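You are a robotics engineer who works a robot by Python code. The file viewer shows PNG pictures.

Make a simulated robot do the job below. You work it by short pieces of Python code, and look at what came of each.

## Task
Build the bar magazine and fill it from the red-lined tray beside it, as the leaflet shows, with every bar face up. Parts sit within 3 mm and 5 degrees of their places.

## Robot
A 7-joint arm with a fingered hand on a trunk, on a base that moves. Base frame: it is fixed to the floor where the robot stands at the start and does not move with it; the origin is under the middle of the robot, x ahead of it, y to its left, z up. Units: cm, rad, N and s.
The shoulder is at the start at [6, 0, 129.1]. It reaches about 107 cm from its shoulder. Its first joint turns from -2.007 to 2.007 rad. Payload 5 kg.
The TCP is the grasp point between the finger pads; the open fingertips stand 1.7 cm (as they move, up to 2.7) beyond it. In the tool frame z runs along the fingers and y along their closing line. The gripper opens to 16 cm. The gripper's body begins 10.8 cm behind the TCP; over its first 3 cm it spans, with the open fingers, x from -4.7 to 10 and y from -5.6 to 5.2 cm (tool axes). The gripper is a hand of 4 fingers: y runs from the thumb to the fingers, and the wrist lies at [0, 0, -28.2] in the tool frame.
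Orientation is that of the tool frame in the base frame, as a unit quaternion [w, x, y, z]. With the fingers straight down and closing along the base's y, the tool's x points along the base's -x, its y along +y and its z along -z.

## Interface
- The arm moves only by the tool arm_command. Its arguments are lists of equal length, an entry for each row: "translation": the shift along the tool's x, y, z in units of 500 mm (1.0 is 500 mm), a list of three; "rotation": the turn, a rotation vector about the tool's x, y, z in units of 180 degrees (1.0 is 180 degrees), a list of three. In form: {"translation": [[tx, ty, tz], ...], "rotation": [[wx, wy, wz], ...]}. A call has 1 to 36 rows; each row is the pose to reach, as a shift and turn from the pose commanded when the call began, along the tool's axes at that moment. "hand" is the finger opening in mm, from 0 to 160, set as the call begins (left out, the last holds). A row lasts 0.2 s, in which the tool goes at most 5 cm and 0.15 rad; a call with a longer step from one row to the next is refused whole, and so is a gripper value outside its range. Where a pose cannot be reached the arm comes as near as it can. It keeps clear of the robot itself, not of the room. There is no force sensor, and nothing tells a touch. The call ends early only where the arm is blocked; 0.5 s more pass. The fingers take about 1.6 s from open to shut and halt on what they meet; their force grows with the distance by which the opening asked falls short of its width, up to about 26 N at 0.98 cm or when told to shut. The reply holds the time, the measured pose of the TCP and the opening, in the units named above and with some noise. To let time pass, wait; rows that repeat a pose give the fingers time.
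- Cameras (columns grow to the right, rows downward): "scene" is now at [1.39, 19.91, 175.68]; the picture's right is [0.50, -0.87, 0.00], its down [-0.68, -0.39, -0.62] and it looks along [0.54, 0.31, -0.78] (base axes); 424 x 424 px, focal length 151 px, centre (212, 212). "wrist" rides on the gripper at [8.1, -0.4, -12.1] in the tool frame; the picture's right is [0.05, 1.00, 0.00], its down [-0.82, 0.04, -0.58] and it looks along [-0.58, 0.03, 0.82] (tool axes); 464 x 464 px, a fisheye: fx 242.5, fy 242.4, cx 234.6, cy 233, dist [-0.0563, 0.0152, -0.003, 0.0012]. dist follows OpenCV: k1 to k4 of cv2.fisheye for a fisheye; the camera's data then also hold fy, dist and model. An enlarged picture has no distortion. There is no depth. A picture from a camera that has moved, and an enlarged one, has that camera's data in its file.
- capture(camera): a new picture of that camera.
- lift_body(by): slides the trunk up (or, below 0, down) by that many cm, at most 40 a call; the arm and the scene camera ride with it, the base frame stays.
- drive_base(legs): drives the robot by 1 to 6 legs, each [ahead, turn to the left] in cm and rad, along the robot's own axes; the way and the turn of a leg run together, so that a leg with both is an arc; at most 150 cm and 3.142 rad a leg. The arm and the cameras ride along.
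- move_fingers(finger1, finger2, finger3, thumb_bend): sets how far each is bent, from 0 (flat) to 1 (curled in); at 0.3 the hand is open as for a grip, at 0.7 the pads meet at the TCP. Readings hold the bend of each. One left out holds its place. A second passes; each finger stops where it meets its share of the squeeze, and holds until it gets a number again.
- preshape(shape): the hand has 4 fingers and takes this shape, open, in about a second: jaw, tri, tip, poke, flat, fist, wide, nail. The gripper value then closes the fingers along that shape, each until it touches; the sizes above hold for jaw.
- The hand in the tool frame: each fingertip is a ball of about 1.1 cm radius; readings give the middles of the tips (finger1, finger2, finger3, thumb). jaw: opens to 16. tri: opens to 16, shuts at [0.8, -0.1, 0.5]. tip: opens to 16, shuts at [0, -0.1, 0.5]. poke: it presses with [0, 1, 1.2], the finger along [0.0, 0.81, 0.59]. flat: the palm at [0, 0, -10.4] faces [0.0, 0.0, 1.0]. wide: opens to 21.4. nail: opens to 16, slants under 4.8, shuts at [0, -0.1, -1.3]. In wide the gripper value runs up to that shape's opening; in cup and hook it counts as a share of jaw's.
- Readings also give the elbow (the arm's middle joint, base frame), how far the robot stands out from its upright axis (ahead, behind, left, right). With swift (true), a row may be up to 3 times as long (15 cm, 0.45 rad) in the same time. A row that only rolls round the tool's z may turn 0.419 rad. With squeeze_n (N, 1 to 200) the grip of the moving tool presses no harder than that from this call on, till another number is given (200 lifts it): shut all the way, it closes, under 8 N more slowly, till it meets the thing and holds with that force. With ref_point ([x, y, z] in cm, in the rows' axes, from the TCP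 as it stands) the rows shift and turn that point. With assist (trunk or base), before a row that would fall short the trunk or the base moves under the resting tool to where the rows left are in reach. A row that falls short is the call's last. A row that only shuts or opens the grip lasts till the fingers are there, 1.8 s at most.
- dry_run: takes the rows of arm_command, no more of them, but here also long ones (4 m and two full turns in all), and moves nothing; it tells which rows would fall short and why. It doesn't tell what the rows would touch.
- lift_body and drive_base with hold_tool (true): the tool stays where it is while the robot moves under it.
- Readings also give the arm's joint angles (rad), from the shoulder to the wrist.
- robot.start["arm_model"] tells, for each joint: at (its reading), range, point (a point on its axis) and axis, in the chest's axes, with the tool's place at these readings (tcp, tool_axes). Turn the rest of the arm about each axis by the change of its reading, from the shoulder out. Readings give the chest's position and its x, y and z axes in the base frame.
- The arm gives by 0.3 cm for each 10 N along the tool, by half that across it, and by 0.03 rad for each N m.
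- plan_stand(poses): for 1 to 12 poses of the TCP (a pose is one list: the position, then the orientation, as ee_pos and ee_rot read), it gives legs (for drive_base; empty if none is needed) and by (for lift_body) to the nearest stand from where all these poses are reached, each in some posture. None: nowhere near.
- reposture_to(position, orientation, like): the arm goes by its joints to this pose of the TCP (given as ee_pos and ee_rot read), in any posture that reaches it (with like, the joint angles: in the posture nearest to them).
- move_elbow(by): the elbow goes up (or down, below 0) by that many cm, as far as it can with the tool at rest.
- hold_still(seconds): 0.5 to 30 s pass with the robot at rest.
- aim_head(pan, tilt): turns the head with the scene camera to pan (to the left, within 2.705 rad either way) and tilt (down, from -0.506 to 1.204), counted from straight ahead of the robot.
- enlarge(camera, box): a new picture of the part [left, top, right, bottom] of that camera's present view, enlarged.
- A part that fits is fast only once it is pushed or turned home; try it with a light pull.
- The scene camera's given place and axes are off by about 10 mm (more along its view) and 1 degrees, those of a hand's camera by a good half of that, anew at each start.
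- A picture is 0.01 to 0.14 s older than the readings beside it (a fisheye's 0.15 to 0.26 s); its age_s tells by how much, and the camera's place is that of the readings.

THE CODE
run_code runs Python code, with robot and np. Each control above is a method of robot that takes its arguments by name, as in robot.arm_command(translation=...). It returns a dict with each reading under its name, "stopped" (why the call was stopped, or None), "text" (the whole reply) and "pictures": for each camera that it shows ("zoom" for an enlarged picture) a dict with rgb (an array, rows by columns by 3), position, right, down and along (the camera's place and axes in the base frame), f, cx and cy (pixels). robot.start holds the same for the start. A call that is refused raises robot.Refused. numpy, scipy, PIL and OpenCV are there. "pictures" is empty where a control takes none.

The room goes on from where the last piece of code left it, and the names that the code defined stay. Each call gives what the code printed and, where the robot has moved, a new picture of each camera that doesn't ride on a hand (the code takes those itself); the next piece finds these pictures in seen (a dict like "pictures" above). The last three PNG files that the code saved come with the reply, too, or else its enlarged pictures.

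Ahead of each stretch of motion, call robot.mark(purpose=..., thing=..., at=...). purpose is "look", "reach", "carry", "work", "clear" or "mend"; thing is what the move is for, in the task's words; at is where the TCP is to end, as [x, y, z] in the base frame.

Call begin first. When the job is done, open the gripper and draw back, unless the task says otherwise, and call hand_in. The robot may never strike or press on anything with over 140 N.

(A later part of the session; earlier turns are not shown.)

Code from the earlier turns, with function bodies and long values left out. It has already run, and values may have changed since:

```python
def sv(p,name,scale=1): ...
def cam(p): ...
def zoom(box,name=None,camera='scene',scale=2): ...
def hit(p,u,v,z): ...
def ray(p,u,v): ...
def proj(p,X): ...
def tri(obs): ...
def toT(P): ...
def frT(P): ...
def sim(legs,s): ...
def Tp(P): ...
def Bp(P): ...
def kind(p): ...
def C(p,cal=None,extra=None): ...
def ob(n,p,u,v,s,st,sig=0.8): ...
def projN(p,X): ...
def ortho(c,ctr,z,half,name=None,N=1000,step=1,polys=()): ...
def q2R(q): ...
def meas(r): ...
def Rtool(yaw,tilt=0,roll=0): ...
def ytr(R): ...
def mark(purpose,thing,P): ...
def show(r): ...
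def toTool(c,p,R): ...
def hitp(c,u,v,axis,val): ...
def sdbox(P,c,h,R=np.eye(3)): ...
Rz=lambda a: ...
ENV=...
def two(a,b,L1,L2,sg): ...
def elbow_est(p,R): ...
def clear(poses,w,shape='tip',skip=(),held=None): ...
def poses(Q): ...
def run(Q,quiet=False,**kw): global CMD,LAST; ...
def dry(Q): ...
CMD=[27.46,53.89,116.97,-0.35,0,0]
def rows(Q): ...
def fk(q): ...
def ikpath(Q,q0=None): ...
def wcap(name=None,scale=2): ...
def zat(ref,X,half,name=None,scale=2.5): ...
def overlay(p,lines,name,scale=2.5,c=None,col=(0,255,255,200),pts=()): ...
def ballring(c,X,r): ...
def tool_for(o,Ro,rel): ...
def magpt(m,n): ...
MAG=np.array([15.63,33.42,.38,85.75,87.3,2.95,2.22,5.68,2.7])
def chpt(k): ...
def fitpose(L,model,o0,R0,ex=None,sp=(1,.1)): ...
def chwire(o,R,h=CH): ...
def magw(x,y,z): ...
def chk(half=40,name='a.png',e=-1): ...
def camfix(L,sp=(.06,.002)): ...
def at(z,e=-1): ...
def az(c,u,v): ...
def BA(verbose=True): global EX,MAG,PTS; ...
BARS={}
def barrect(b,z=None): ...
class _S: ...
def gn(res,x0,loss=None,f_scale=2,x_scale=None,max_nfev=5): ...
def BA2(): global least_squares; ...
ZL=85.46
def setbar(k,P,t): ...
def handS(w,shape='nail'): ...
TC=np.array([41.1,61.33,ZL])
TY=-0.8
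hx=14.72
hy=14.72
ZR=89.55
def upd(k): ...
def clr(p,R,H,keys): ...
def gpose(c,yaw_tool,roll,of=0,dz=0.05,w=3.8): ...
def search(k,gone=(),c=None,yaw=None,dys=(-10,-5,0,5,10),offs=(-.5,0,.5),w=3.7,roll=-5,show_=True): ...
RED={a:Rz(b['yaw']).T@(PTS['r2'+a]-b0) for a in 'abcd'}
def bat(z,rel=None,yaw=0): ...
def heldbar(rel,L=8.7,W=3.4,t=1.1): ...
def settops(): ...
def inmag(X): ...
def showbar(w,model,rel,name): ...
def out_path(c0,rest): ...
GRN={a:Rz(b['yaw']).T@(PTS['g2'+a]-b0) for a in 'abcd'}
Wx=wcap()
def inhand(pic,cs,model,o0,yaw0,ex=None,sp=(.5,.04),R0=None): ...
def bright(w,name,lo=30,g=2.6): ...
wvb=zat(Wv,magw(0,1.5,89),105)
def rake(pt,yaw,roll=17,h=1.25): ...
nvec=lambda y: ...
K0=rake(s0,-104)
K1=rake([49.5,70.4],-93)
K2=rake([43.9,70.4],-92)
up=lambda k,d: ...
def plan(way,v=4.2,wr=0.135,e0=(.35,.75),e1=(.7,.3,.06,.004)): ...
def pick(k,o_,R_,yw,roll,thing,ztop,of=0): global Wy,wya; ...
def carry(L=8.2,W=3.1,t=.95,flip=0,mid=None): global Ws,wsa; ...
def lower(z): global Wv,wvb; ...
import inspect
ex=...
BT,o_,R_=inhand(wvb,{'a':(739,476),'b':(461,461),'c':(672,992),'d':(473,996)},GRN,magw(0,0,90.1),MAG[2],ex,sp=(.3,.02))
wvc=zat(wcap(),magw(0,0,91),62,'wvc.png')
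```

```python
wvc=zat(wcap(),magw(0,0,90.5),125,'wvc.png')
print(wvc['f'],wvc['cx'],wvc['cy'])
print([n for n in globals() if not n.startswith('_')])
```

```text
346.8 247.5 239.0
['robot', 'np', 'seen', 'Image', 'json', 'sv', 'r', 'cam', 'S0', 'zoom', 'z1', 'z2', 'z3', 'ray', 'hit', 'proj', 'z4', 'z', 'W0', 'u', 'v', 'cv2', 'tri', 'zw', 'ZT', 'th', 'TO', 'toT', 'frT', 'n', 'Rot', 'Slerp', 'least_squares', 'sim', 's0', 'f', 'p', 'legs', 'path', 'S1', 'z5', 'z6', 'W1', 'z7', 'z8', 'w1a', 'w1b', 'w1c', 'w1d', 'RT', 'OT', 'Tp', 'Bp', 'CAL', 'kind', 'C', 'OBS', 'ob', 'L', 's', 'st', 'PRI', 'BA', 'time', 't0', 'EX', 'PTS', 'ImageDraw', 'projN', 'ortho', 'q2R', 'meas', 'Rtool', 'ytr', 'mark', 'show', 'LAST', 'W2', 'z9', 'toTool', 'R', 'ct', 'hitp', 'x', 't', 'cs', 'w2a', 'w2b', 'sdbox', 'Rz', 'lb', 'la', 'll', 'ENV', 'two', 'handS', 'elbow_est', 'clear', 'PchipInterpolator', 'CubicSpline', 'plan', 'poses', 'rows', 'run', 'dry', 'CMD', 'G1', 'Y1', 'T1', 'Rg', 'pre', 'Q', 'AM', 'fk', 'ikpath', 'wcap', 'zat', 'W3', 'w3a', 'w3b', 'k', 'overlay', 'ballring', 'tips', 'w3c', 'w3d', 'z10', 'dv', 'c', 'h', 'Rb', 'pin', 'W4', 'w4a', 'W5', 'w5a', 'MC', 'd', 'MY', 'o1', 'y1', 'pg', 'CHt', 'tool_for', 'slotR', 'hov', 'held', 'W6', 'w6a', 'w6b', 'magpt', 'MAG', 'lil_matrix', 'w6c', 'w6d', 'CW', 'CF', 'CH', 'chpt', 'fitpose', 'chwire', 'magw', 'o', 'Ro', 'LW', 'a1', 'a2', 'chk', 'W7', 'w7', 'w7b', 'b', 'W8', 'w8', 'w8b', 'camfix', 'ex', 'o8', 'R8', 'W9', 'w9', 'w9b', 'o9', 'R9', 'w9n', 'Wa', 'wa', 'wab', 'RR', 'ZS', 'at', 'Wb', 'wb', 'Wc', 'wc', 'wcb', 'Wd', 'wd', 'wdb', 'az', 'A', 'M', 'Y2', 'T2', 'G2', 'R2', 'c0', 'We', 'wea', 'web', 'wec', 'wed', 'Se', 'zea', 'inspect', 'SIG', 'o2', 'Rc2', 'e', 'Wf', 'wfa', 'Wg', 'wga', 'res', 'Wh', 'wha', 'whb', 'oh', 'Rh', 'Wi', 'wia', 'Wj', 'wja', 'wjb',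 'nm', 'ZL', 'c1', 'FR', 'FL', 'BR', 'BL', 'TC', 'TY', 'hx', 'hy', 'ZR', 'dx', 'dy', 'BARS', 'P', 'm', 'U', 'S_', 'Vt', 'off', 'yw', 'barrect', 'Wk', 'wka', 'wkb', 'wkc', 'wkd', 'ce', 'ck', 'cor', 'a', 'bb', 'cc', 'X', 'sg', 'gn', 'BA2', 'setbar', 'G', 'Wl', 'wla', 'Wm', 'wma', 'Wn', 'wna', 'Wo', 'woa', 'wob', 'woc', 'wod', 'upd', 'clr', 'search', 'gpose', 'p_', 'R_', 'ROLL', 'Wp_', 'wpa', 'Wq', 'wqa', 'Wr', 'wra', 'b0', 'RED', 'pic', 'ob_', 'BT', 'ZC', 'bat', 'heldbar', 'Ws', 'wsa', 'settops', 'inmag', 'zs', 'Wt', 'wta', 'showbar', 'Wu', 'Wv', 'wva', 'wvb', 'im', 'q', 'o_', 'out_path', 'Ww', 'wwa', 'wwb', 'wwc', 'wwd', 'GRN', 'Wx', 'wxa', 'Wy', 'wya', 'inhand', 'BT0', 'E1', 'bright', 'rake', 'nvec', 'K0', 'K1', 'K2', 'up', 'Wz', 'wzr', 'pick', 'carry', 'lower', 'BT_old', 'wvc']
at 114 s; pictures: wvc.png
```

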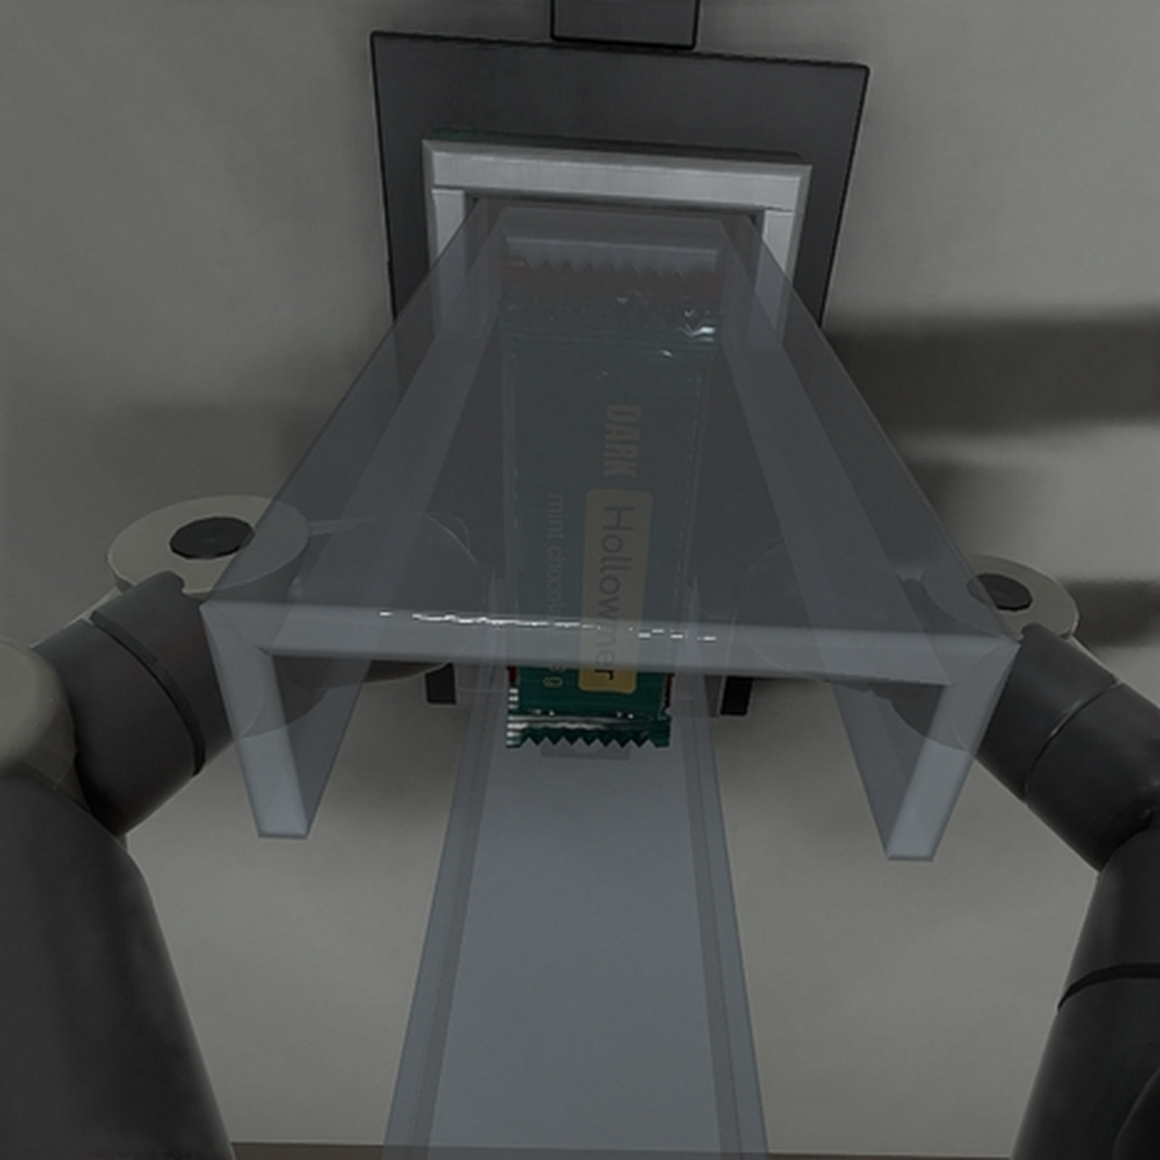

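```python
ex=camfix([(wvc,2.5,'oc_F_L',423,140),(wvc,2.5,'oc_B_L',812,165),(wvc,2.5,'LwF',202,603),(wvc,2.5,'LwB',1021,639),(wvc,2.5,'LfF',260,835),(wvc,2.5,'LfB',933,860)])
_=inhand(wvc,{'a':(727,319),'b':(499,306),'c':(668,745),'d':(506,746)},GRN,magw(0,0,89.6),MAG[2],ex,sp=(.3,.02))
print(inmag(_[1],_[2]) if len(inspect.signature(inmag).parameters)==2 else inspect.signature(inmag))
print(BARS); print(ENV.keys() if isinstance(ENV,dict) else ENV)
print(K0,K1,K2); print(rake([50,54],-90))
print(GRN,RED)
import dis
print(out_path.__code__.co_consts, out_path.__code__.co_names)
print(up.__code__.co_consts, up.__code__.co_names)
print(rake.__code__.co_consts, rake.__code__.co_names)
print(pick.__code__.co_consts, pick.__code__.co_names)
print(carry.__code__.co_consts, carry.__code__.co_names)
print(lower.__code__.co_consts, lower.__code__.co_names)
```

```text
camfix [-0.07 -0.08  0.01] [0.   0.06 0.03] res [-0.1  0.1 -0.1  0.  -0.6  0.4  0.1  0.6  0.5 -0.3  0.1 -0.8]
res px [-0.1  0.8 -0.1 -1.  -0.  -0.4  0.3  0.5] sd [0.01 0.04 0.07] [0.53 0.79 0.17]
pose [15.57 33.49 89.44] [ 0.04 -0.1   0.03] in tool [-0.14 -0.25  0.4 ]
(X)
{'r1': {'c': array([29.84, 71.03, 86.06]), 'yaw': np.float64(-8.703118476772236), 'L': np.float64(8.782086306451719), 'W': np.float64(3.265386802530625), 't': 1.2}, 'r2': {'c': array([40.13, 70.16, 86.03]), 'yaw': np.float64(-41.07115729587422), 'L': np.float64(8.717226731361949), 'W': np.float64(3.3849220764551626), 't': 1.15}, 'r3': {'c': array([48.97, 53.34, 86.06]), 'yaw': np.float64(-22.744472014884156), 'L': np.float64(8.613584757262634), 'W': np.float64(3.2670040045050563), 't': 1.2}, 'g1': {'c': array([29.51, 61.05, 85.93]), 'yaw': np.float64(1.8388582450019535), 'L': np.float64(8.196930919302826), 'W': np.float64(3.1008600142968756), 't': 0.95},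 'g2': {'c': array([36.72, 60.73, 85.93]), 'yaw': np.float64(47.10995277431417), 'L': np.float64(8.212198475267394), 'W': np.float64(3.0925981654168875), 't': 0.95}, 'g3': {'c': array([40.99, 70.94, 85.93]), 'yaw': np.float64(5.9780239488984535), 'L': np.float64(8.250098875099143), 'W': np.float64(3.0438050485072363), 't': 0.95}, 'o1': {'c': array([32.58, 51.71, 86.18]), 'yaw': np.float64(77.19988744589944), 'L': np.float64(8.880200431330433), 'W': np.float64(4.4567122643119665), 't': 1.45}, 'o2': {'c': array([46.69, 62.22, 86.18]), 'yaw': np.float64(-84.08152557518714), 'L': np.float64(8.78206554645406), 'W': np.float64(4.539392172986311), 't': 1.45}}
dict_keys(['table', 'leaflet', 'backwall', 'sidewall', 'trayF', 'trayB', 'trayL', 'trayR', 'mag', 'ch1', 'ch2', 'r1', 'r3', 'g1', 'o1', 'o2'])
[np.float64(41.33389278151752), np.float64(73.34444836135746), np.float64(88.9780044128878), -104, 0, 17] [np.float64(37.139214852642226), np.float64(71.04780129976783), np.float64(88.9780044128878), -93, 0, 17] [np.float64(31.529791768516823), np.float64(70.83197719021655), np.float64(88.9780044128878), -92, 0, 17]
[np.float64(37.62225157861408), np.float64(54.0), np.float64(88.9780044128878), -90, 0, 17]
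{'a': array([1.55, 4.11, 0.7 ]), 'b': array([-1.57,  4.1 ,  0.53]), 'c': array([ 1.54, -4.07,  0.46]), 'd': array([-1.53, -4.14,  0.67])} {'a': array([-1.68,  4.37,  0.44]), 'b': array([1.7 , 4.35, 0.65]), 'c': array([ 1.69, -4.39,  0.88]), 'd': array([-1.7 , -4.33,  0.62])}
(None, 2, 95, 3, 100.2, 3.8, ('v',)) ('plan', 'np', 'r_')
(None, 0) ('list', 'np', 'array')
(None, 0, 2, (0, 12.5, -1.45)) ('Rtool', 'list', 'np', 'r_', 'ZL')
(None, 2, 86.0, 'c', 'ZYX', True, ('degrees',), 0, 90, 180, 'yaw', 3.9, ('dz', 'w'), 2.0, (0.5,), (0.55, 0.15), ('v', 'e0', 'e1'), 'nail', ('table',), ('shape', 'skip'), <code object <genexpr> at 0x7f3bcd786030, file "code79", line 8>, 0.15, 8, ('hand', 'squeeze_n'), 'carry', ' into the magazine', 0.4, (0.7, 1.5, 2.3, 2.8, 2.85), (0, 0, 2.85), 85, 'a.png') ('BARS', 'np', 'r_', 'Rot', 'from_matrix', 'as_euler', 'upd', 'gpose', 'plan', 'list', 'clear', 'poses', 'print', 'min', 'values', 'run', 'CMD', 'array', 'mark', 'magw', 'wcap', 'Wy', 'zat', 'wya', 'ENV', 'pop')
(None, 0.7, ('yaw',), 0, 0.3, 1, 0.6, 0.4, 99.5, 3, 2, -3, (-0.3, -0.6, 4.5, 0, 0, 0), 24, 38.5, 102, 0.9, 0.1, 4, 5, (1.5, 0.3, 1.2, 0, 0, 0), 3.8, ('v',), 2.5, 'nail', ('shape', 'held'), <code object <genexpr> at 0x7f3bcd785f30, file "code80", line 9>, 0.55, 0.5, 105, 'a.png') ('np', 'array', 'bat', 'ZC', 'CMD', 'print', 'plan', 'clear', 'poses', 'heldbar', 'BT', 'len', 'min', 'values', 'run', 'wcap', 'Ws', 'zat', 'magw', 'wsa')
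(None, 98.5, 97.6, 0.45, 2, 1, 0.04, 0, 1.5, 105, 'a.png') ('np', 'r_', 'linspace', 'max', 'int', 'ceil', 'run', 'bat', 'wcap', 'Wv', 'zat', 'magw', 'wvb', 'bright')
at 114 s; pictures: none, as the robot has not moved
```

```python
def nv(y): return np.array([np.cos(np.radians(y)),np.sin(np.radians(y))])
c3=BARS['r3']['c'][:2]; y3=BARS['r3']['yaw']
K0=rake(c3+nv(y3)*(1.69+1.1+0.65),-90+y3)
K1=rake(np.array([46.0,54.0])+nv(-16)*3.0,-106)
K2=rake(np.array([41.3,54.15])+nv(-10)*3.0,-100)
print(K0,K1,K2)
c0=list(CMD)
Qa=out_path(c0,[[20.5,35.5,103.5,-92,0,2],[32,46.5,101,-103,0,10],up(K0,5.0),up(K0,1.6),K0])
print(len(Qa), clear(poses(Qa),3.9,shape='nail',skip=('ch1','ch2','mag')))
print(clear(poses(Qa[3:]),3.9,shape='nail'))
Qb=plan([K0,K1,K2],v=1.3)
print(len(Qb), clear(poses(Qb),3.9,shape='nail',skip=('r3',)))
dry(np.r_[Qa,Qb] if isinstance(Qa,np.ndarray) else Qa+Qb)
print(np.round(np.array(Qa),1))
```

```text
[np.float64(40.72974534842241), np.float64(56.79173481227815), np.float64(88.9780044128878), np.float64(-112.74447201488415), 0, 17] [np.float64(36.98552964837568), np.float64(56.58485777838785), np.float64(88.9780044128878), -106, 0, 17] [np.float64(32.06472064882115), np.float64(55.77842892399259), np.float64(88.9780044128878), -100, 0, 17]
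19 {'table': (0.7, 18, 14), 'trayB': (1.4, 18, 14), 'trayR': (1.7, 18, 44), 'r3': (0.4, 17, 43), 'o2': (3.5, 17, 29)}
{'table': (0.7, 15, 14), 'trayB': (1.4, 15, 14), 'trayR': (1.7, 15, 44), 'ch1': (3.9, 0, 59), 'ch2': (3.7, 0, 59), 'r3': (0.4, 14, 43), 'o2': (3.5, 14, 29)}
38 {'table': (0.7, 37, 14), 'trayF': (1.0, 15, 56), 'trayB': (1.4, 27, 14), 'trayR': (-1.1, 24, 39), 'mag': (2.5, 5, 59), 'ch1': (1.7, 0, 30), 'ch2': (-2.5, 5, 48), 'g1': (3.6, 33, 59), 'o1': (1.7, 35, 24), 'o2': (1.9, 37, 13)}
Traceback (most recent call last):
  File "code87", line 13, in <module>
    dry(np.r_[Qa,Qb] if isinstance(Qa,np.ndarray) else Qa+Qb)
    ~~~^^^^^^^^^^^^^^^^^^^^^^^^^^^^^^^^^^^^^^^^^^^^^^^^^^^^^^
  File "code15", line 76, in dry
    def dry(Q): print(robot.dry_run(**rows(Q))['text'])
                      ~~~~~~~~~~~~~^^^^^^^^^^^
Refused: translation must be a list of 1 to 36 entries
at 114 s; pictures: none, as the robot has not moved
```

```python
print(np.round(np.array(Qa),1))
sv_=list(CMD); CMD[:]=K0
Qb=plan([K1,K2],v=1.3)
CMD[:]=sv_
print(len(Qb), clear(poses(Qb),3.9,shape='nail',skip=('r3',)))
print(np.round(np.array(Qb),1))
dry(list(Qa)+list(Qb))
```

```text
[[  15.8   33.6   91.1  -89.5   -0.6   -0.6]
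 [  15.8   33.6   93.8  -89.5   -0.6   -0.6]
 [  15.8   33.6   97.3  -89.5   -0.6   -0.6]
 [  16.    33.7  100.8  -89.6   -0.6   -0.5]
 [  18.6   34.6  102.9  -90.9   -0.2    0.9]
 [  21.7   36.2  103.5  -92.8    0.     2.7]
 [  24.4   38.4  103.1  -95.2    0.     4.5]
 [  26.9   40.9  102.6  -97.6    0.     6.3]
 [  29.3   43.5  101.9 -100.1    0.     8. ]
 [  31.6   46.   101.2 -102.6    0.     9.7]
 [  33.9   48.6  100.3 -105.     0.    11.4]
 [  36.1   51.2   99.2 -107.5    0.    13.2]
 [  38.2   53.7   97.9 -109.8    0.    14.9]
 [  40.1   56.    96.  -112.     0.    16.5]
 [  40.7   56.8   92.8 -112.7    0.    17. ]
 [  40.7   56.8   90.3 -112.7    0.    17. ]
 [  40.7   56.8   89.2 -112.7    0.    17. ]
 [  40.7   56.8   89.  -112.7    0.    17. ]
 [  40.7   56.8   89.  -112.7    0.    17. ]]
11 {'table': (0.7, 10, 14), 'trayF': (1.5, 8, 54), 'trayB': (1.8, 0, 14), 'trayR': (1.8, 0, 44), 'g1': (3.6, 5, 59), 'o1': (1.7, 8, 24), 'o2': (1.9, 10, 13)}
[[  40.3   56.8   89.  -111.9    0.    17. ]
 [  39.4   56.8   89.  -110.1    0.    17. ]
 [  38.2   56.7   89.  -107.9    0.    17. ]
 [  37.    56.6   89.  -106.     0.    17. ]
 [  35.7   56.5   89.  -104.2    0.    17. ]
 [  34.5   56.3   89.  -102.7    0.    17. ]
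 [  33.3   56.1   89.  -101.3    0.    17. ]
 [  32.5   55.9   89.  -100.4    0.    17. ]
 [  32.1   55.8   89.  -100.1    0.    17. ]
 [  32.1   55.8   89.  -100.     0.    17. ]
 [  32.1   55.8   89.  -100.     0.    17. ]]
every row is in reach
fingertips at the last pose, as now bent (base frame): [[100.3, 52.9, 86.8], [91.5, 49.0, 89.3], [100.7, 46.9, 86.7], [85.6, 48.4, 91.3]]
at 114 s; pictures: scene
```

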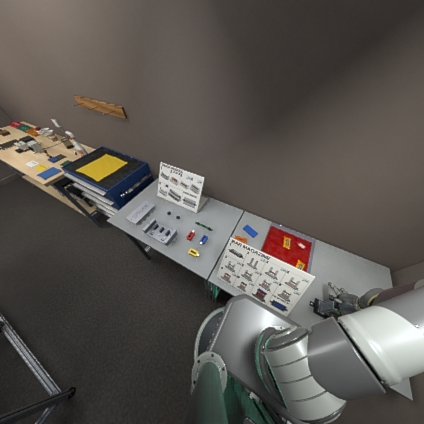

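```python
mark('reach','red bar',K0[:3])
run(Qa)
Wz=wcap('wz.png')
```

```text
t 118.2 stopped None | tcp [40.66 56.69 88.96] ytr [-112.56    0.04   16.77] | open 3.85 | q [ 0.04  1.35 -0.23  1.08  0.01  1.22 -0.29] | elbow [ 20.13  62.17 142.36] chest z 137.75
   tips [[2.99, 12.51, -1.52], [0.04, 3.01, -1.17], [-2.95, 12.29, -1.23], [0.03, -3.3, -1.35]] bend [0.02, 0.65, 0.02, 0.5]
   err [-0.07 -0.1  -0.02] [-0.13 -0.19  0.19]
at 118 s; pictures: scene, wz.png
```

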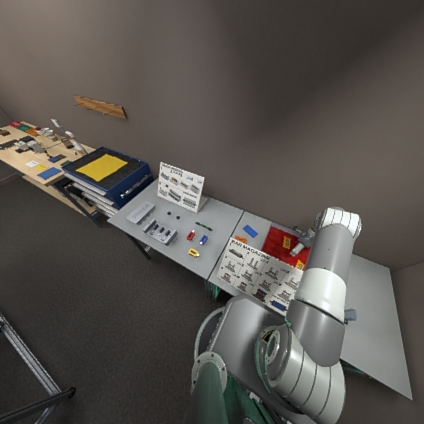

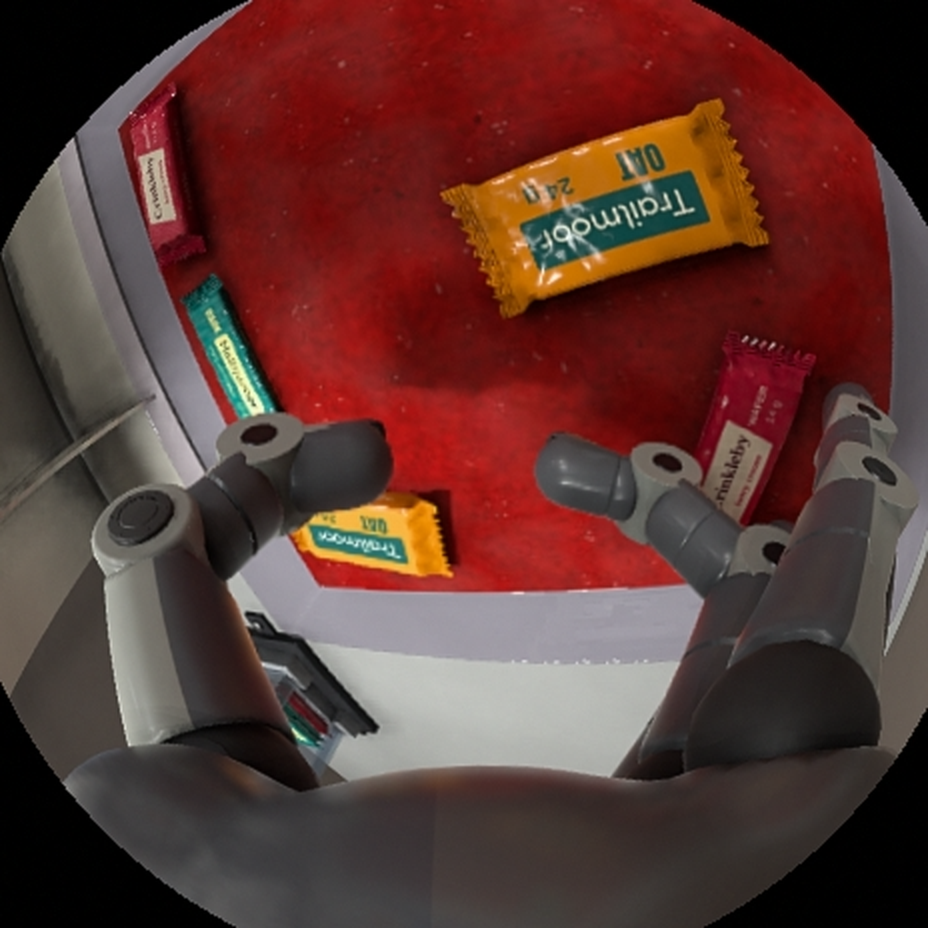

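```python
Qb=plan([K1,K2],v=1.3,e1=(0.7,0.3,0.06))
H=gpose(np.array([41.3,54.15]),-98,-4,0,dz=3.6)
sv_=list(CMD); CMD[:]=list(Qb[-1])
Qc=plan([list(np.array(K2)+[0.7,-0.1,2.0,0,0,-1.5]),[37.5,54.8,91.3,-99,0,4],H],v=3.0)
CMD[:]=sv_
BARS['r3']['c'][:2]=[41.3,54.15]; BARS['r3']['yaw']=-8; upd('r3')
print(H, clear(poses(Qc),3.9,shape='nail'))
mark('work','red bar, drawn clear of the tray wall',K2[:3])
run(Qb)
mark('reach','red bar',H[:3])
run(Qc)
Wx=wcap('wx.png'); wxa=zat(Wx,[41.3,54.15,86.1],105,'wxa.png')
```

```text
Traceback (most recent call last):
  File "code90", line 4, in <module>
    Qc=plan([list(np.array(K2)+[0.7,-0.1,2.0,0,0,-1.5]),[37.5,54.8,91.3,-99,0,4],H],v=3.0)
  File "code76", line 3, in plan
    Wy=np.array([CMD]+[list(w)+[0]*(6-len(w)) for w in way],float)
ValueError: setting an array element with a sequence. The requested array has an inhomogeneous shape after 2 dimensions. The detected shape was (4, 6) + inhomogeneous part.
at 118 s; pictures: none, as the robot has not moved
```

```python
print(H); CMD[:]=sv_; print(CMD)
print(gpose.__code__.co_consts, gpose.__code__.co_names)
```

```text
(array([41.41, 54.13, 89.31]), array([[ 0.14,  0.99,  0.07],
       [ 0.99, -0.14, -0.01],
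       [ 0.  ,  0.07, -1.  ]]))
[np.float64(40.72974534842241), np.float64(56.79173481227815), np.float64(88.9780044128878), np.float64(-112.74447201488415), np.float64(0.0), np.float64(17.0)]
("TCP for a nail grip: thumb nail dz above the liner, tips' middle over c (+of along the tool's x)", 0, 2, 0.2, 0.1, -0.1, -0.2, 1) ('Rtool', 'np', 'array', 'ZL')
at 118 s; pictures: none, as the robot has not moved
```

```python
def hovp(c,yt,roll=-4,dz=3.6,of=0):
    p_,_=gpose(np.array(c[:2],float),yt,roll,of,dz=dz); return list(p_)+[yt,0,roll]
def planfrom(st,way,**kw):
    sv=list(CMD); CMD[:]=list(st)
    try: return plan(way,**kw)
    finally: CMD[:]=sv
Qb=plan([K1,K2],v=1.3,e1=(0.7,0.3,0.06))
H=hovp([41.3,54.15],-98)
Qc=planfrom(Qb[-1],[list(np.array(K2)+[0.7,-0.1,2.0,0,0,-1.5]),[37.0,54.9,91.2,-99,0,4],H],v=3.0)
BARS['r3']['c'][:2]=[41.3,54.15]; BARS['r3']['yaw']=-8; upd('r3')
cl=clear(poses(Qc),3.9,shape='nail'); print(H,cl); print(np.round(Qc,1))
assert min(v[0] for k,v in cl.items() if k not in('r3',))>0.5
mark('work','red bar, drawn clear of the tray wall',K2[:3])
run(Qb)
mark('reach','red bar',H[:3])
run(Qc)
Wx=wcap('wx.png'); wxa=zat(Wx,[41.3,54.15,86.1],105,'wxa.png')
```

```text
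[np.float64(41.41260110425704), np.float64(54.1341749468193), np.float64(89.30624499988863), -98, 0, -4] {'table': (1.7, 0, 14), 'trayF': (2.4, 0, 56), 'trayB': (1.5, 6, 14), 'trayR': (2.5, 7, 44), 'r3': (0.6, 0, 44), 'g1': (4.6, 0, 59), 'o1': (2.5, 0, 24), 'o2': (2.1, 0, 14)}
[[  32.2   55.8   89.9 -100.     0.    16.7]
 [  33.6   55.5   91.1  -99.9    0.    13.2]
 [  36.2   55.1   91.2  -99.2    0.     6. ]
 [  38.9   54.6   90.8  -98.6    0.     0.2]
 [  40.6   54.3   89.9  -98.2    0.    -2.8]
 [  41.3   54.2   89.4  -98.     0.    -3.8]
 [  41.4   54.1   89.3  -98.     0.    -4. ]
 [  41.4   54.1   89.3  -98.     0.    -4. ]]
t 120.5 stopped None | tcp [32.04 55.69 89.02] ytr [-100.08    0.17   16.78] | open 3.85 | q [ 0.02  1.19 -0.21  1.47  0.04  0.94 -0.44] | elbow [ 18.93  63.22 148.49] chest z 137.71
   tips [[2.99, 12.51, -1.52], [0.04, 3.01, -1.17], [-2.95, 12.29, -1.23], [0.03, -3.3, -1.35]] bend [0.02, 0.65, 0.02, 0.5]
   err [-0.03 -0.09  0.04] [-0.2  -0.18 -0.08]
t 122.5 stopped None | tcp [41.42 54.04 89.48] ytr [-98.14   0.1   -4.06] | open 3.85 | q [ 0.06  1.14 -0.15  1.52  0.19  0.5  -0.4 ] | elbow [ 18.02  61.8  150.32] chest z 137.71
   tips [[2.99, 12.51, -1.52], [0.04, 3.01, -1.17], [-2.95, 12.29, -1.23], [0.03, -3.3, -1.35]] bend [0.02, 0.65, 0.02, 0.5]
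   err [ 0.01 -0.09  0.17] [-0.11 -0.04 -0.14]
at 123 s; pictures: scene, wx.png, wxa.png
```

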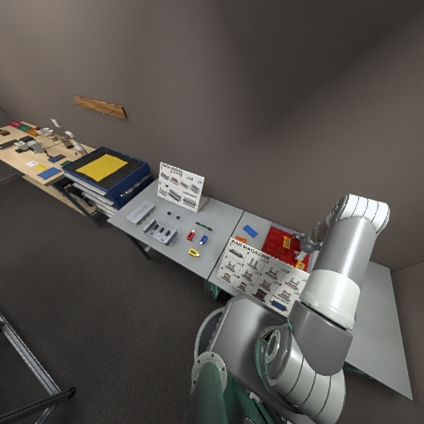

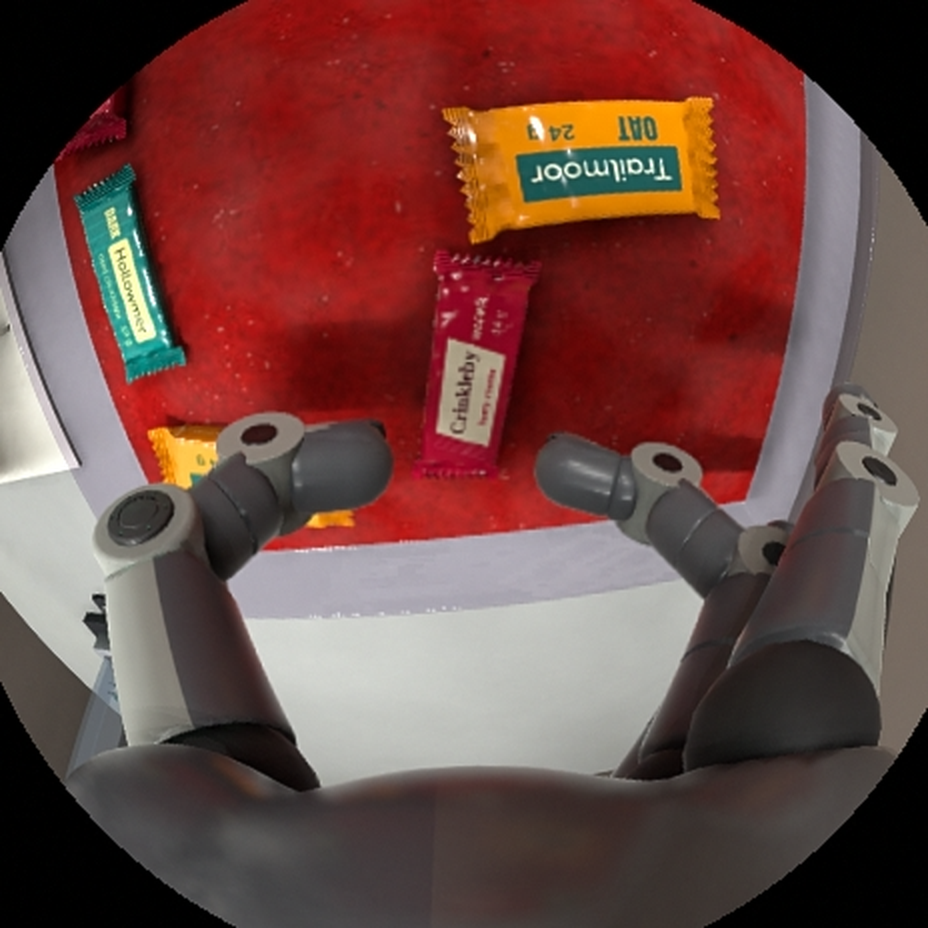

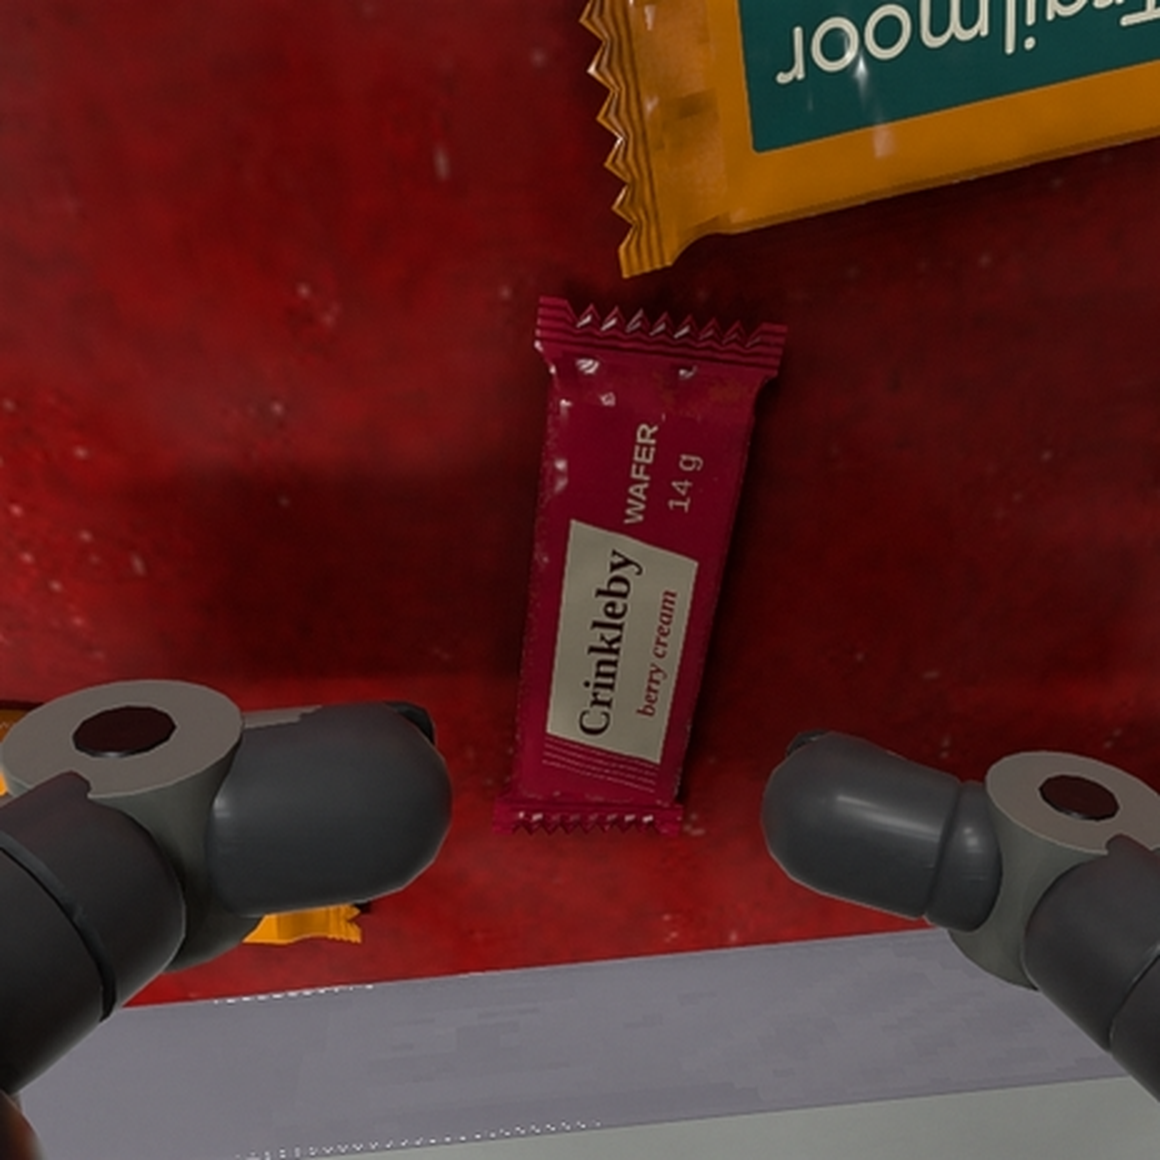

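```python
REDF={k:RED[m]*np.array([-1,-1,1]) for k,m in dict(a='c',b='d',c='a',d='b').items()}
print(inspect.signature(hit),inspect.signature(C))
cs={'a':(540,296),'b':(789,325),'c':(683,835),'d':(495,832)}
_,o_,R_=inhand(wxa,cs,REDF,np.array([41.3,54.15,ZL]),-8,None,sp=(.5,.1))
for k,(u,v) in cs.items(): print(k,hit(C(wxa),u/2.5,v/2.5,ZL+REDF[k][2]))
print(hit(C(wxa),624/2.5,277/2.5,ZL+0.7),hit(C(wxa),361/2.5,940/2.5,ZL+0.7))
```

```text
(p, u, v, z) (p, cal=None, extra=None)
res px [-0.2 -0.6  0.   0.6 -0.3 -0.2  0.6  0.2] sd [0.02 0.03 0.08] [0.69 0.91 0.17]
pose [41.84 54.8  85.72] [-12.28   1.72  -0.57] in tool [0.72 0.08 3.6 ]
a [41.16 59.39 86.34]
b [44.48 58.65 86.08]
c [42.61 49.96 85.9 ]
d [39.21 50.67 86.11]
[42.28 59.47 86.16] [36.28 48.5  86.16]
at 123 s; pictures: none, as the robot has not moved
```

```python
def shortdis(f):
    out=[]
    for i in dis.get_instructions(f):
        if i.opname in('RESUME','PUSH_NULL','NOP','CACHE'): continue
        out.append(i.argrepr if i.argrepr else i.opname.lower()+(str(i.arg) if i.arg is not None else ''))
    print(' '.join(out))
shortdis(pick); print(); shortdis(carry); print(); shortdis(lower); print(); shortdis(bat); print(); shortdis(gpose)
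BARS['r3']['c'][:2]=[41.85,54.75]; BARS['r3']['yaw']=-12.3; upd('r3')
Gp=hovp([41.85,54.75],-101.5,dz=0)
print(Gp,clear(poses([Gp]),3.9,shape='nail',skip=('table',)))
```

```text
BARS k binary_subscr b np r_ o_ None 2 binary_slice 86.0 build_tuple2 binary_subscr b 'c' store_subscr Rot from_matrix + NULL|self R_ call1 as_euler + NULL|self 'ZYX' True ('degrees',) call_kw2 0 binary_subscr 90 + 180 % 90 - b 'yaw' store_subscr upd + NULL k call1 pop_top gpose + NULL b 'c' binary_subscr yw, roll of 0 3.9 ('dz', 'w') call_kw6 unpack_sequence2 G, Rg plan + NULL list + NULL G call1 yw 0 roll build_list3 + build_list1 2.0 (0.5,) (0.55, 0.15) ('v', 'e0', 'e1') call_kw4 Q clear + NULL poses + NULL Q call1 3.9 'nail' ('table',) ('shape', 'skip') call_kw4 res print + NULL res call1 pop_top min + NULL <code object <genexpr> at 0x7f3bcd786030, file "code79", line 8> make_function res values + NULL|self call0 get_iter call0 call1 0.15 bool(>) to L1 load_assertion_error raise_varargs1 run + NULL Q call1 pop_top run + NULL CMD build_list1 0 8 ('hand', 'squeeze_n') call_kw3 pop_top np array + NULL|self CMD call1 c0 mark + NULL 'carry' thing ' into the magazine' + magw + NULL 0 0 ztop 0.4 + call3 call3 pop_top run + NULL (0.7, 1.5, 2.3, 2.8, 2.85) get_iter d swap2 build_list0 swap2 get_iter to L3 d, c0 0 0 d 0 0 0 build_list6 + list_append2 to L2 end_for pop_top swap2 d call1 pop_top wcap + NULL call0 Wy zat + NULL Wy b 'c' binary_subscr build_list0 (0, 0, 2.85) list_extend1 + 85 'a.png' call4 wya ENV pop + NULL|self k call1 pop_top None swap2 pop_top swap2 d reraise0

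np array + NULL|self bat + NULL ZC 0.7 + flip ('yaw',) call_kw2 call1 h np array + NULL|self CMD call1 c0 print + NULL h call1 pop_top mid copy1 to_bool to L1 pop_top c0 0 binary_subscr 0.7 * h 0 binary_subscr 0.3 * + c0 1 binary_subscr 0.6 * h 1 binary_subscr 0.4 * + 99.5 c0 3 binary_subscr h 3 binary_subscr + 2 / 0 -3 build_list6 m plan + NULL c0 build_list0 (-0.3, -0.6, 4.5, 0, 0, 0) list_extend1 + m 24 38.5 102 h 3 binary_subscr 0.9 * c0 3 binary_subscr 0.1 * + h 4 binary_subscr h 5 binary_subscr build_list6 h build_list0 (1.5, 0.3, 1.2, 0, 0, 0) list_extend1 + h build_list5 3.8 ('v',) call_kw2 Q clear + NULL poses + NULL Q 1 None binary_slice call1 2.5 'nail' heldbar + NULL BT L, W t call4 ('shape', 'held') call_kw4 res print + NULL len + NULL Q call1 res call2 pop_top min + NULL <code object <genexpr> at 0x7f3bcd785f30, file "code80", line 9> make_function res values + NULL|self call0 get_iter call0 call1 0.55 bool(>) to L2 load_assertion_error raise_varargs1 run + NULL Q call1 pop_top wcap + NULL call0 Ws zat + NULL Ws magw + NULL 0 0.6 ZC 0.5 + call3 105 'a.png' call4 wsa None

np r_ 98.5 97.6 np linspace + NULL|self 97.6 z 0.45 + max + NULL 2 int + NULL np ceil + NULL|self 97.6 z - 0.45 - 2 / call1 call1 1 + call2 call3 1 None binary_slice z 0.04 + z, z build_tuple6 binary_subscr zs run + NULL zs get_iter v swap2 build_list0 swap2 get_iter to L2 v bat + NULL v call1 list_append2 to L1 end_for pop_top swap2 v call1 pop_top wcap + NULL call0 Wv zat + NULL Wv magw + NULL 0 1.5 z call3 105 call3 wvb bright + NULL wvb 'a.png' call2 pop_top None swap2 pop_top swap2 v reraise0

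tool_for + NULL magw + NULL 0 0 z call3 Rz + NULL MAG 2 binary_subscr yaw + call1 rel copy1 to_bool to L1 pop_top BT call3 return_value

Rtool + NULL yaw_tool 0 roll call3 R, R np array + NULL|self 0 w unary_negative 2 / 0.2 - 0.1 build_list3 call1 @ th_n, R np array + NULL|self of -0.1 -0.2 build_list3 call1 @ mid np array + NULL|self c 0 binary_subscr mid 0 binary_subscr - c 1 binary_subscr mid 1 binary_subscr - ZL dz + th_n 2 binary_subscr - build_list3 call1 R build_tuple2 return_value
[np.float64(41.96142498411494), np.float64(54.72733033076857), np.float64(85.70624499988864), -101.5, 0, -4] {'trayB': (0.0, 0, 14), 'trayR': (1.8, 0, 44), 'r3': (0.3, 0, 29), 'g1': (3.4, 0, 52), 'o1': (1.3, 0, 54), 'o2': (4.4, 0, 29)}
at 123 s; pictures: none, as the robot has not moved
```

```python
print(ENV['trayB'],TC,TY,hx,hy,ZR)
wxb=zat(Wx,[54.5,55,88],70,'wxb.png')
print(wxb['f'])
for yw in(-94,-97,-100):
  for ro in(-4,-6):
    for dx in (0,-0.25):
        Gp=hovp([41.85+dx,54.75],yw,ro,dz=0); print(yw,ro,dx,clear(poses([Gp]),3.9,shape='nail',skip=('table','g1','o2')))
```

```text
(array([55.97, 61.12, 87.15]), [0.15, 15.020000000000001, 2.4], array([[ 1.  ,  0.01,  0.  ],
       [-0.01,  1.  , -0.  ],
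       [-0.  ,  0.  ,  1.  ]])) [41.1  61.33 85.46] -0.8 14.72 14.72 89.55
324.4
-94 -4 0 {'trayB': (0.2, 0, 14), 'trayR': (3.3, 0, 44), 'r3': (0.2, 0, 29), 'o1': (0.6, 0, 54)}
-94 -4 -0.25 {'trayB': (0.4, 0, 14), 'trayR': (3.3, 0, 44), 'r3': (0.0, 0, 29), 'o1': (0.5, 0, 54)}
-94 -6 0 {'trayB': (0.3, 0, 14), 'trayR': (3.3, 0, 44), 'r3': (0.3, 0, 29), 'o1': (0.6, 0, 54)}
-94 -6 -0.25 {'trayB': (0.5, 0, 14), 'trayR': (3.3, 0, 44), 'r3': (0.1, 0, 29), 'o1': (0.5, 0, 54)}
-97 -4 0 {'trayB': (0.1, 0, 14), 'trayR': (2.7, 0, 44), 'r3': (0.3, 0, 29), 'o1': (0.9, 0, 54)}
-97 -4 -0.25 {'trayB': (0.3, 0, 14), 'trayR': (2.7, 0, 44), 'r3': (0.0, 0, 29), 'o1': (0.8, 0, 54)}
-97 -6 0 {'trayB': (0.2, 0, 14), 'trayR': (2.7, 0, 44), 'r3': (0.3, 0, 29), 'o1': (0.9, 0, 54)}
-97 -6 -0.25 {'trayB': (0.4, 0, 14), 'trayR': (2.7, 0, 44), 'r3': (0.1, 0, 29), 'o1': (0.8, 0, 54)}
-100 -4 0 {'trayB': (0.0, 0, 14), 'trayR': (2.1, 0, 44), 'r3': (0.3, 0, 29), 'o1': (1.2, 0, 54)}
-100 -4 -0.25 {'trayB': (0.3, 0, 14), 'trayR': (2.1, 0, 44), 'r3': (0.0, 0, 29), 'o1': (1.1, 0, 54)}
-100 -6 0 {'trayB': (0.1, 0, 14), 'trayR': (2.1, 0, 44), 'r3': (0.3, 0, 29), 'o1': (1.2, 0, 54)}
-100 -6 -0.25 {'trayB': (0.4, 0, 14), 'trayR': (2.1, 0, 44), 'r3': (0.1, 0, 29), 'o1': (1.1, 0, 54)}
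at 123 s; pictures: wxb.png
```

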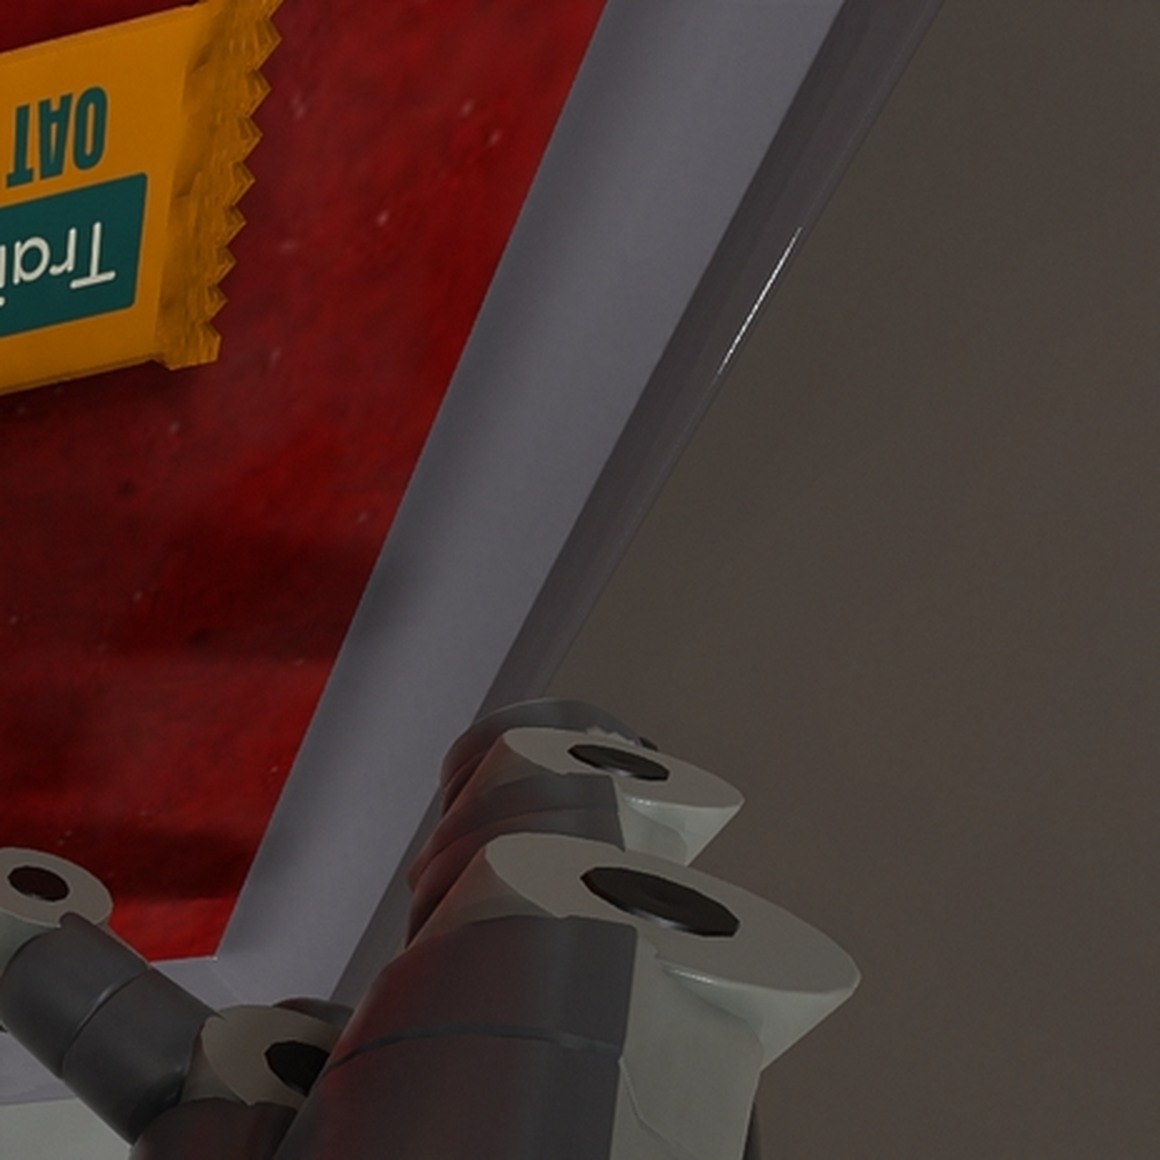

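```python
c=C(wxb)
for u,v in[(606,0),(440,405),(340,650),(218,957)]: print('foot',hit(c,u/2.5,v/2.5,ZL))
for u,v in[(845,0),(640,395),(476,715)]: print('rim in',hit(c,u/2.5,v/2.5,ZR),hit(c,u/2.5,v/2.5,ZR-0.4))
for u,v in[(943,0),(700,425),(545,695)]: print('rim out',hit(c,u/2.5,v/2.5,ZR))
```

```text
foot [55.94 64.29 85.46]
foot [55.87 59.28 85.46]
foot [55.81 54.81 85.46]
foot [55.79 46.25 85.46]
rim in [54.91 63.49 89.55] [55.37 63.54 89.15]
rim in [54.91 59.83 89.55] [55.37 59.76 89.15]
rim in [54.95 55.22 89.55] [55.41 54.99 89.15]
rim out [56.05 63.41 89.55]
rim out [56.02 59.37 89.55]
rim out [55.99 55.45 89.55]
at 123 s; pictures: none, as the robot has not moved
```

```python
cg=np.array([41.85,54.75])-0.48*nv(-12)
H2=hovp(cg,-99.5,dz=1.9)
run(plan([H2],v=2.0,e0=(0.5,),e1=(0.55,0.15)),hand=45)
Wx=wcap(); wxb=zat(Wx,[41.85,54.75,86.1],105,'wxb.png')
```

```text
t 123.4 stopped None | tcp [41.49 54.77 87.59] ytr [-99.44   0.12  -3.81] | open 4.69 | q [ 0.05  1.18 -0.15  1.49  0.21  0.49 -0.37] | elbow [ 18.73  62.18 148.5 ] chest z 137.71
   tips [[2.99, 12.51, -1.52], [-0.07, 3.32, -1.19], [-2.95, 12.29, -1.23], [0.07, -3.49, -1.49]] bend [0.02, 0.63, 0.02, 0.46]
   err [-0.01 -0.06 -0.02] [-0.09  0.21  0.06]
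at 123 s; pictures: scene, wxb.png
```

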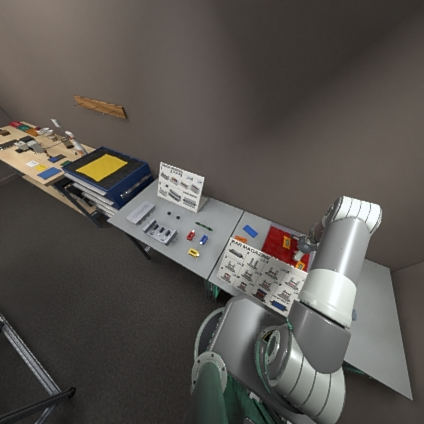

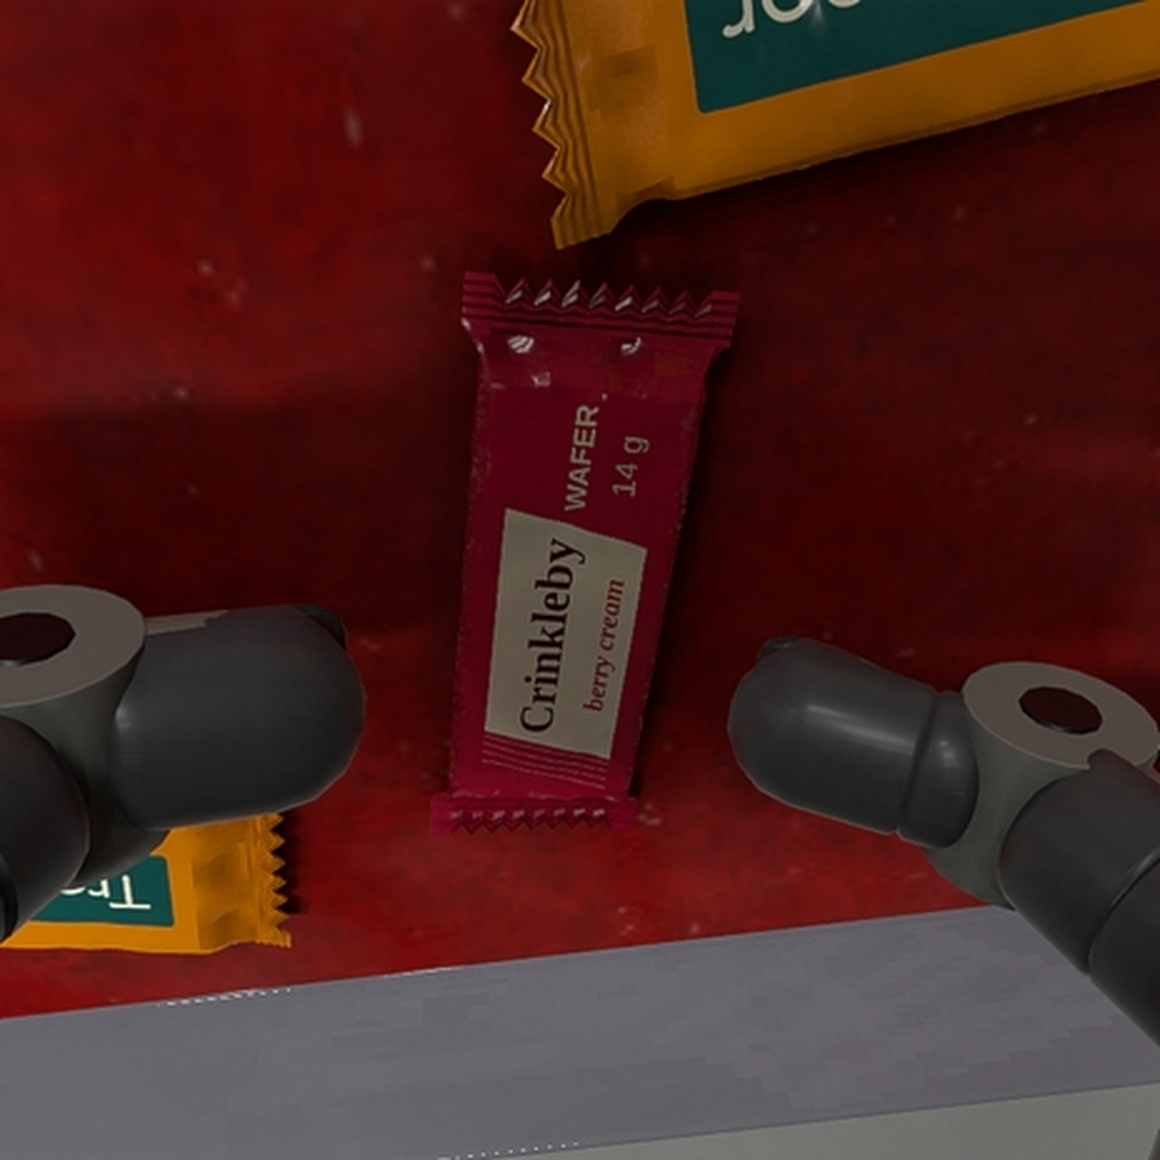

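```python
_,o_,R_=inhand(wxb,{'a':(465,271),'b':(741,292),'c':(635,833),'d':(431,833)},REDF,np.array([41.85,54.75,ZL]),-12,None,sp=(.5,.1))
assert np.linalg.norm(o_[:2]-[41.85,54.75])<0.25
og=o_.copy(); og[:2]-=0.45*nv(-12)
pick('r3',og,R_,-99.5,-4,'red bar',90.5)
```

```text
res px [-0.2 -1.   0.   1.2 -0.1 -0.5  0.4  0.4] sd [0.01 0.03 0.07] [0.61 0.85 0.15]
pose [41.78 54.99 85.43] [-12.51   1.18  -1.64] in tool [0.21 0.11 2.19]
{'trayB': (0.5, 0, 14), 'trayR': (2.4, 0, 44), 'r3': (0.3, 2, 29), 'g1': (2.9, 2, 52), 'o1': (1.3, 1, 54), 'o2': (3.9, 2, 9)}
t 124.3 stopped None | tcp [41.39 54.93 85.72] ytr [-99.44   0.12  -3.81] | open 4.69 | q [ 0.05  1.22 -0.14  1.47  0.21  0.47 -0.36] | elbow [ 19.45  62.21 147.15] chest z 137.71
   tips [[2.99, 12.51, -1.52], [-0.07, 3.32, -1.19], [-2.95, 12.29, -1.23], [0.07, -3.49, -1.49]] bend [0.02, 0.63, 0.02, 0.46]
   err [-0.07 -0.13  0.01] [-0.09  0.21  0.06]
t 126.2 stopped None | tcp [41.25 54.96 85.78] ytr [-99.52   0.05  -4.06] | open 2.27 | q [ 0.05  1.22 -0.14  1.47  0.21  0.47 -0.36] | elbow [ 19.22  62.09 147.12] chest z 137.72
   tips [[2.99, 11.11, -0.38], [0.01, 1.97, -1.2], [-3.02, 11.18, -0.4], [0.02, -2.8, -1.48]] bend [0.14, 0.71, 0.12, 0.53]
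   err [-0.2  -0.1   0.07] [-0.06 -0.05 -0.02]
t 127.7 stopped None | tcp [41.35 55.12 88.58] ytr [-99.52   0.05  -4.06] | open 1.97 | q [ 0.04  1.16 -0.15  1.51  0.2   0.5  -0.36] | elbow [ 18.48  62.34 149.71] chest z 137.71
   tips [[3.06, 9.6, 0.39], [0.01, 1.95, -1.01], [-3.03, 10.61, 0.07], [-0.02, -2.52, -1.41]] bend [0.26, 0.71, 0.16, 0.54]
   err [-0.11  0.06  0.02] [-0.06 -0.05 -0.02]
at 128 s; pictures: scene, a.png
```

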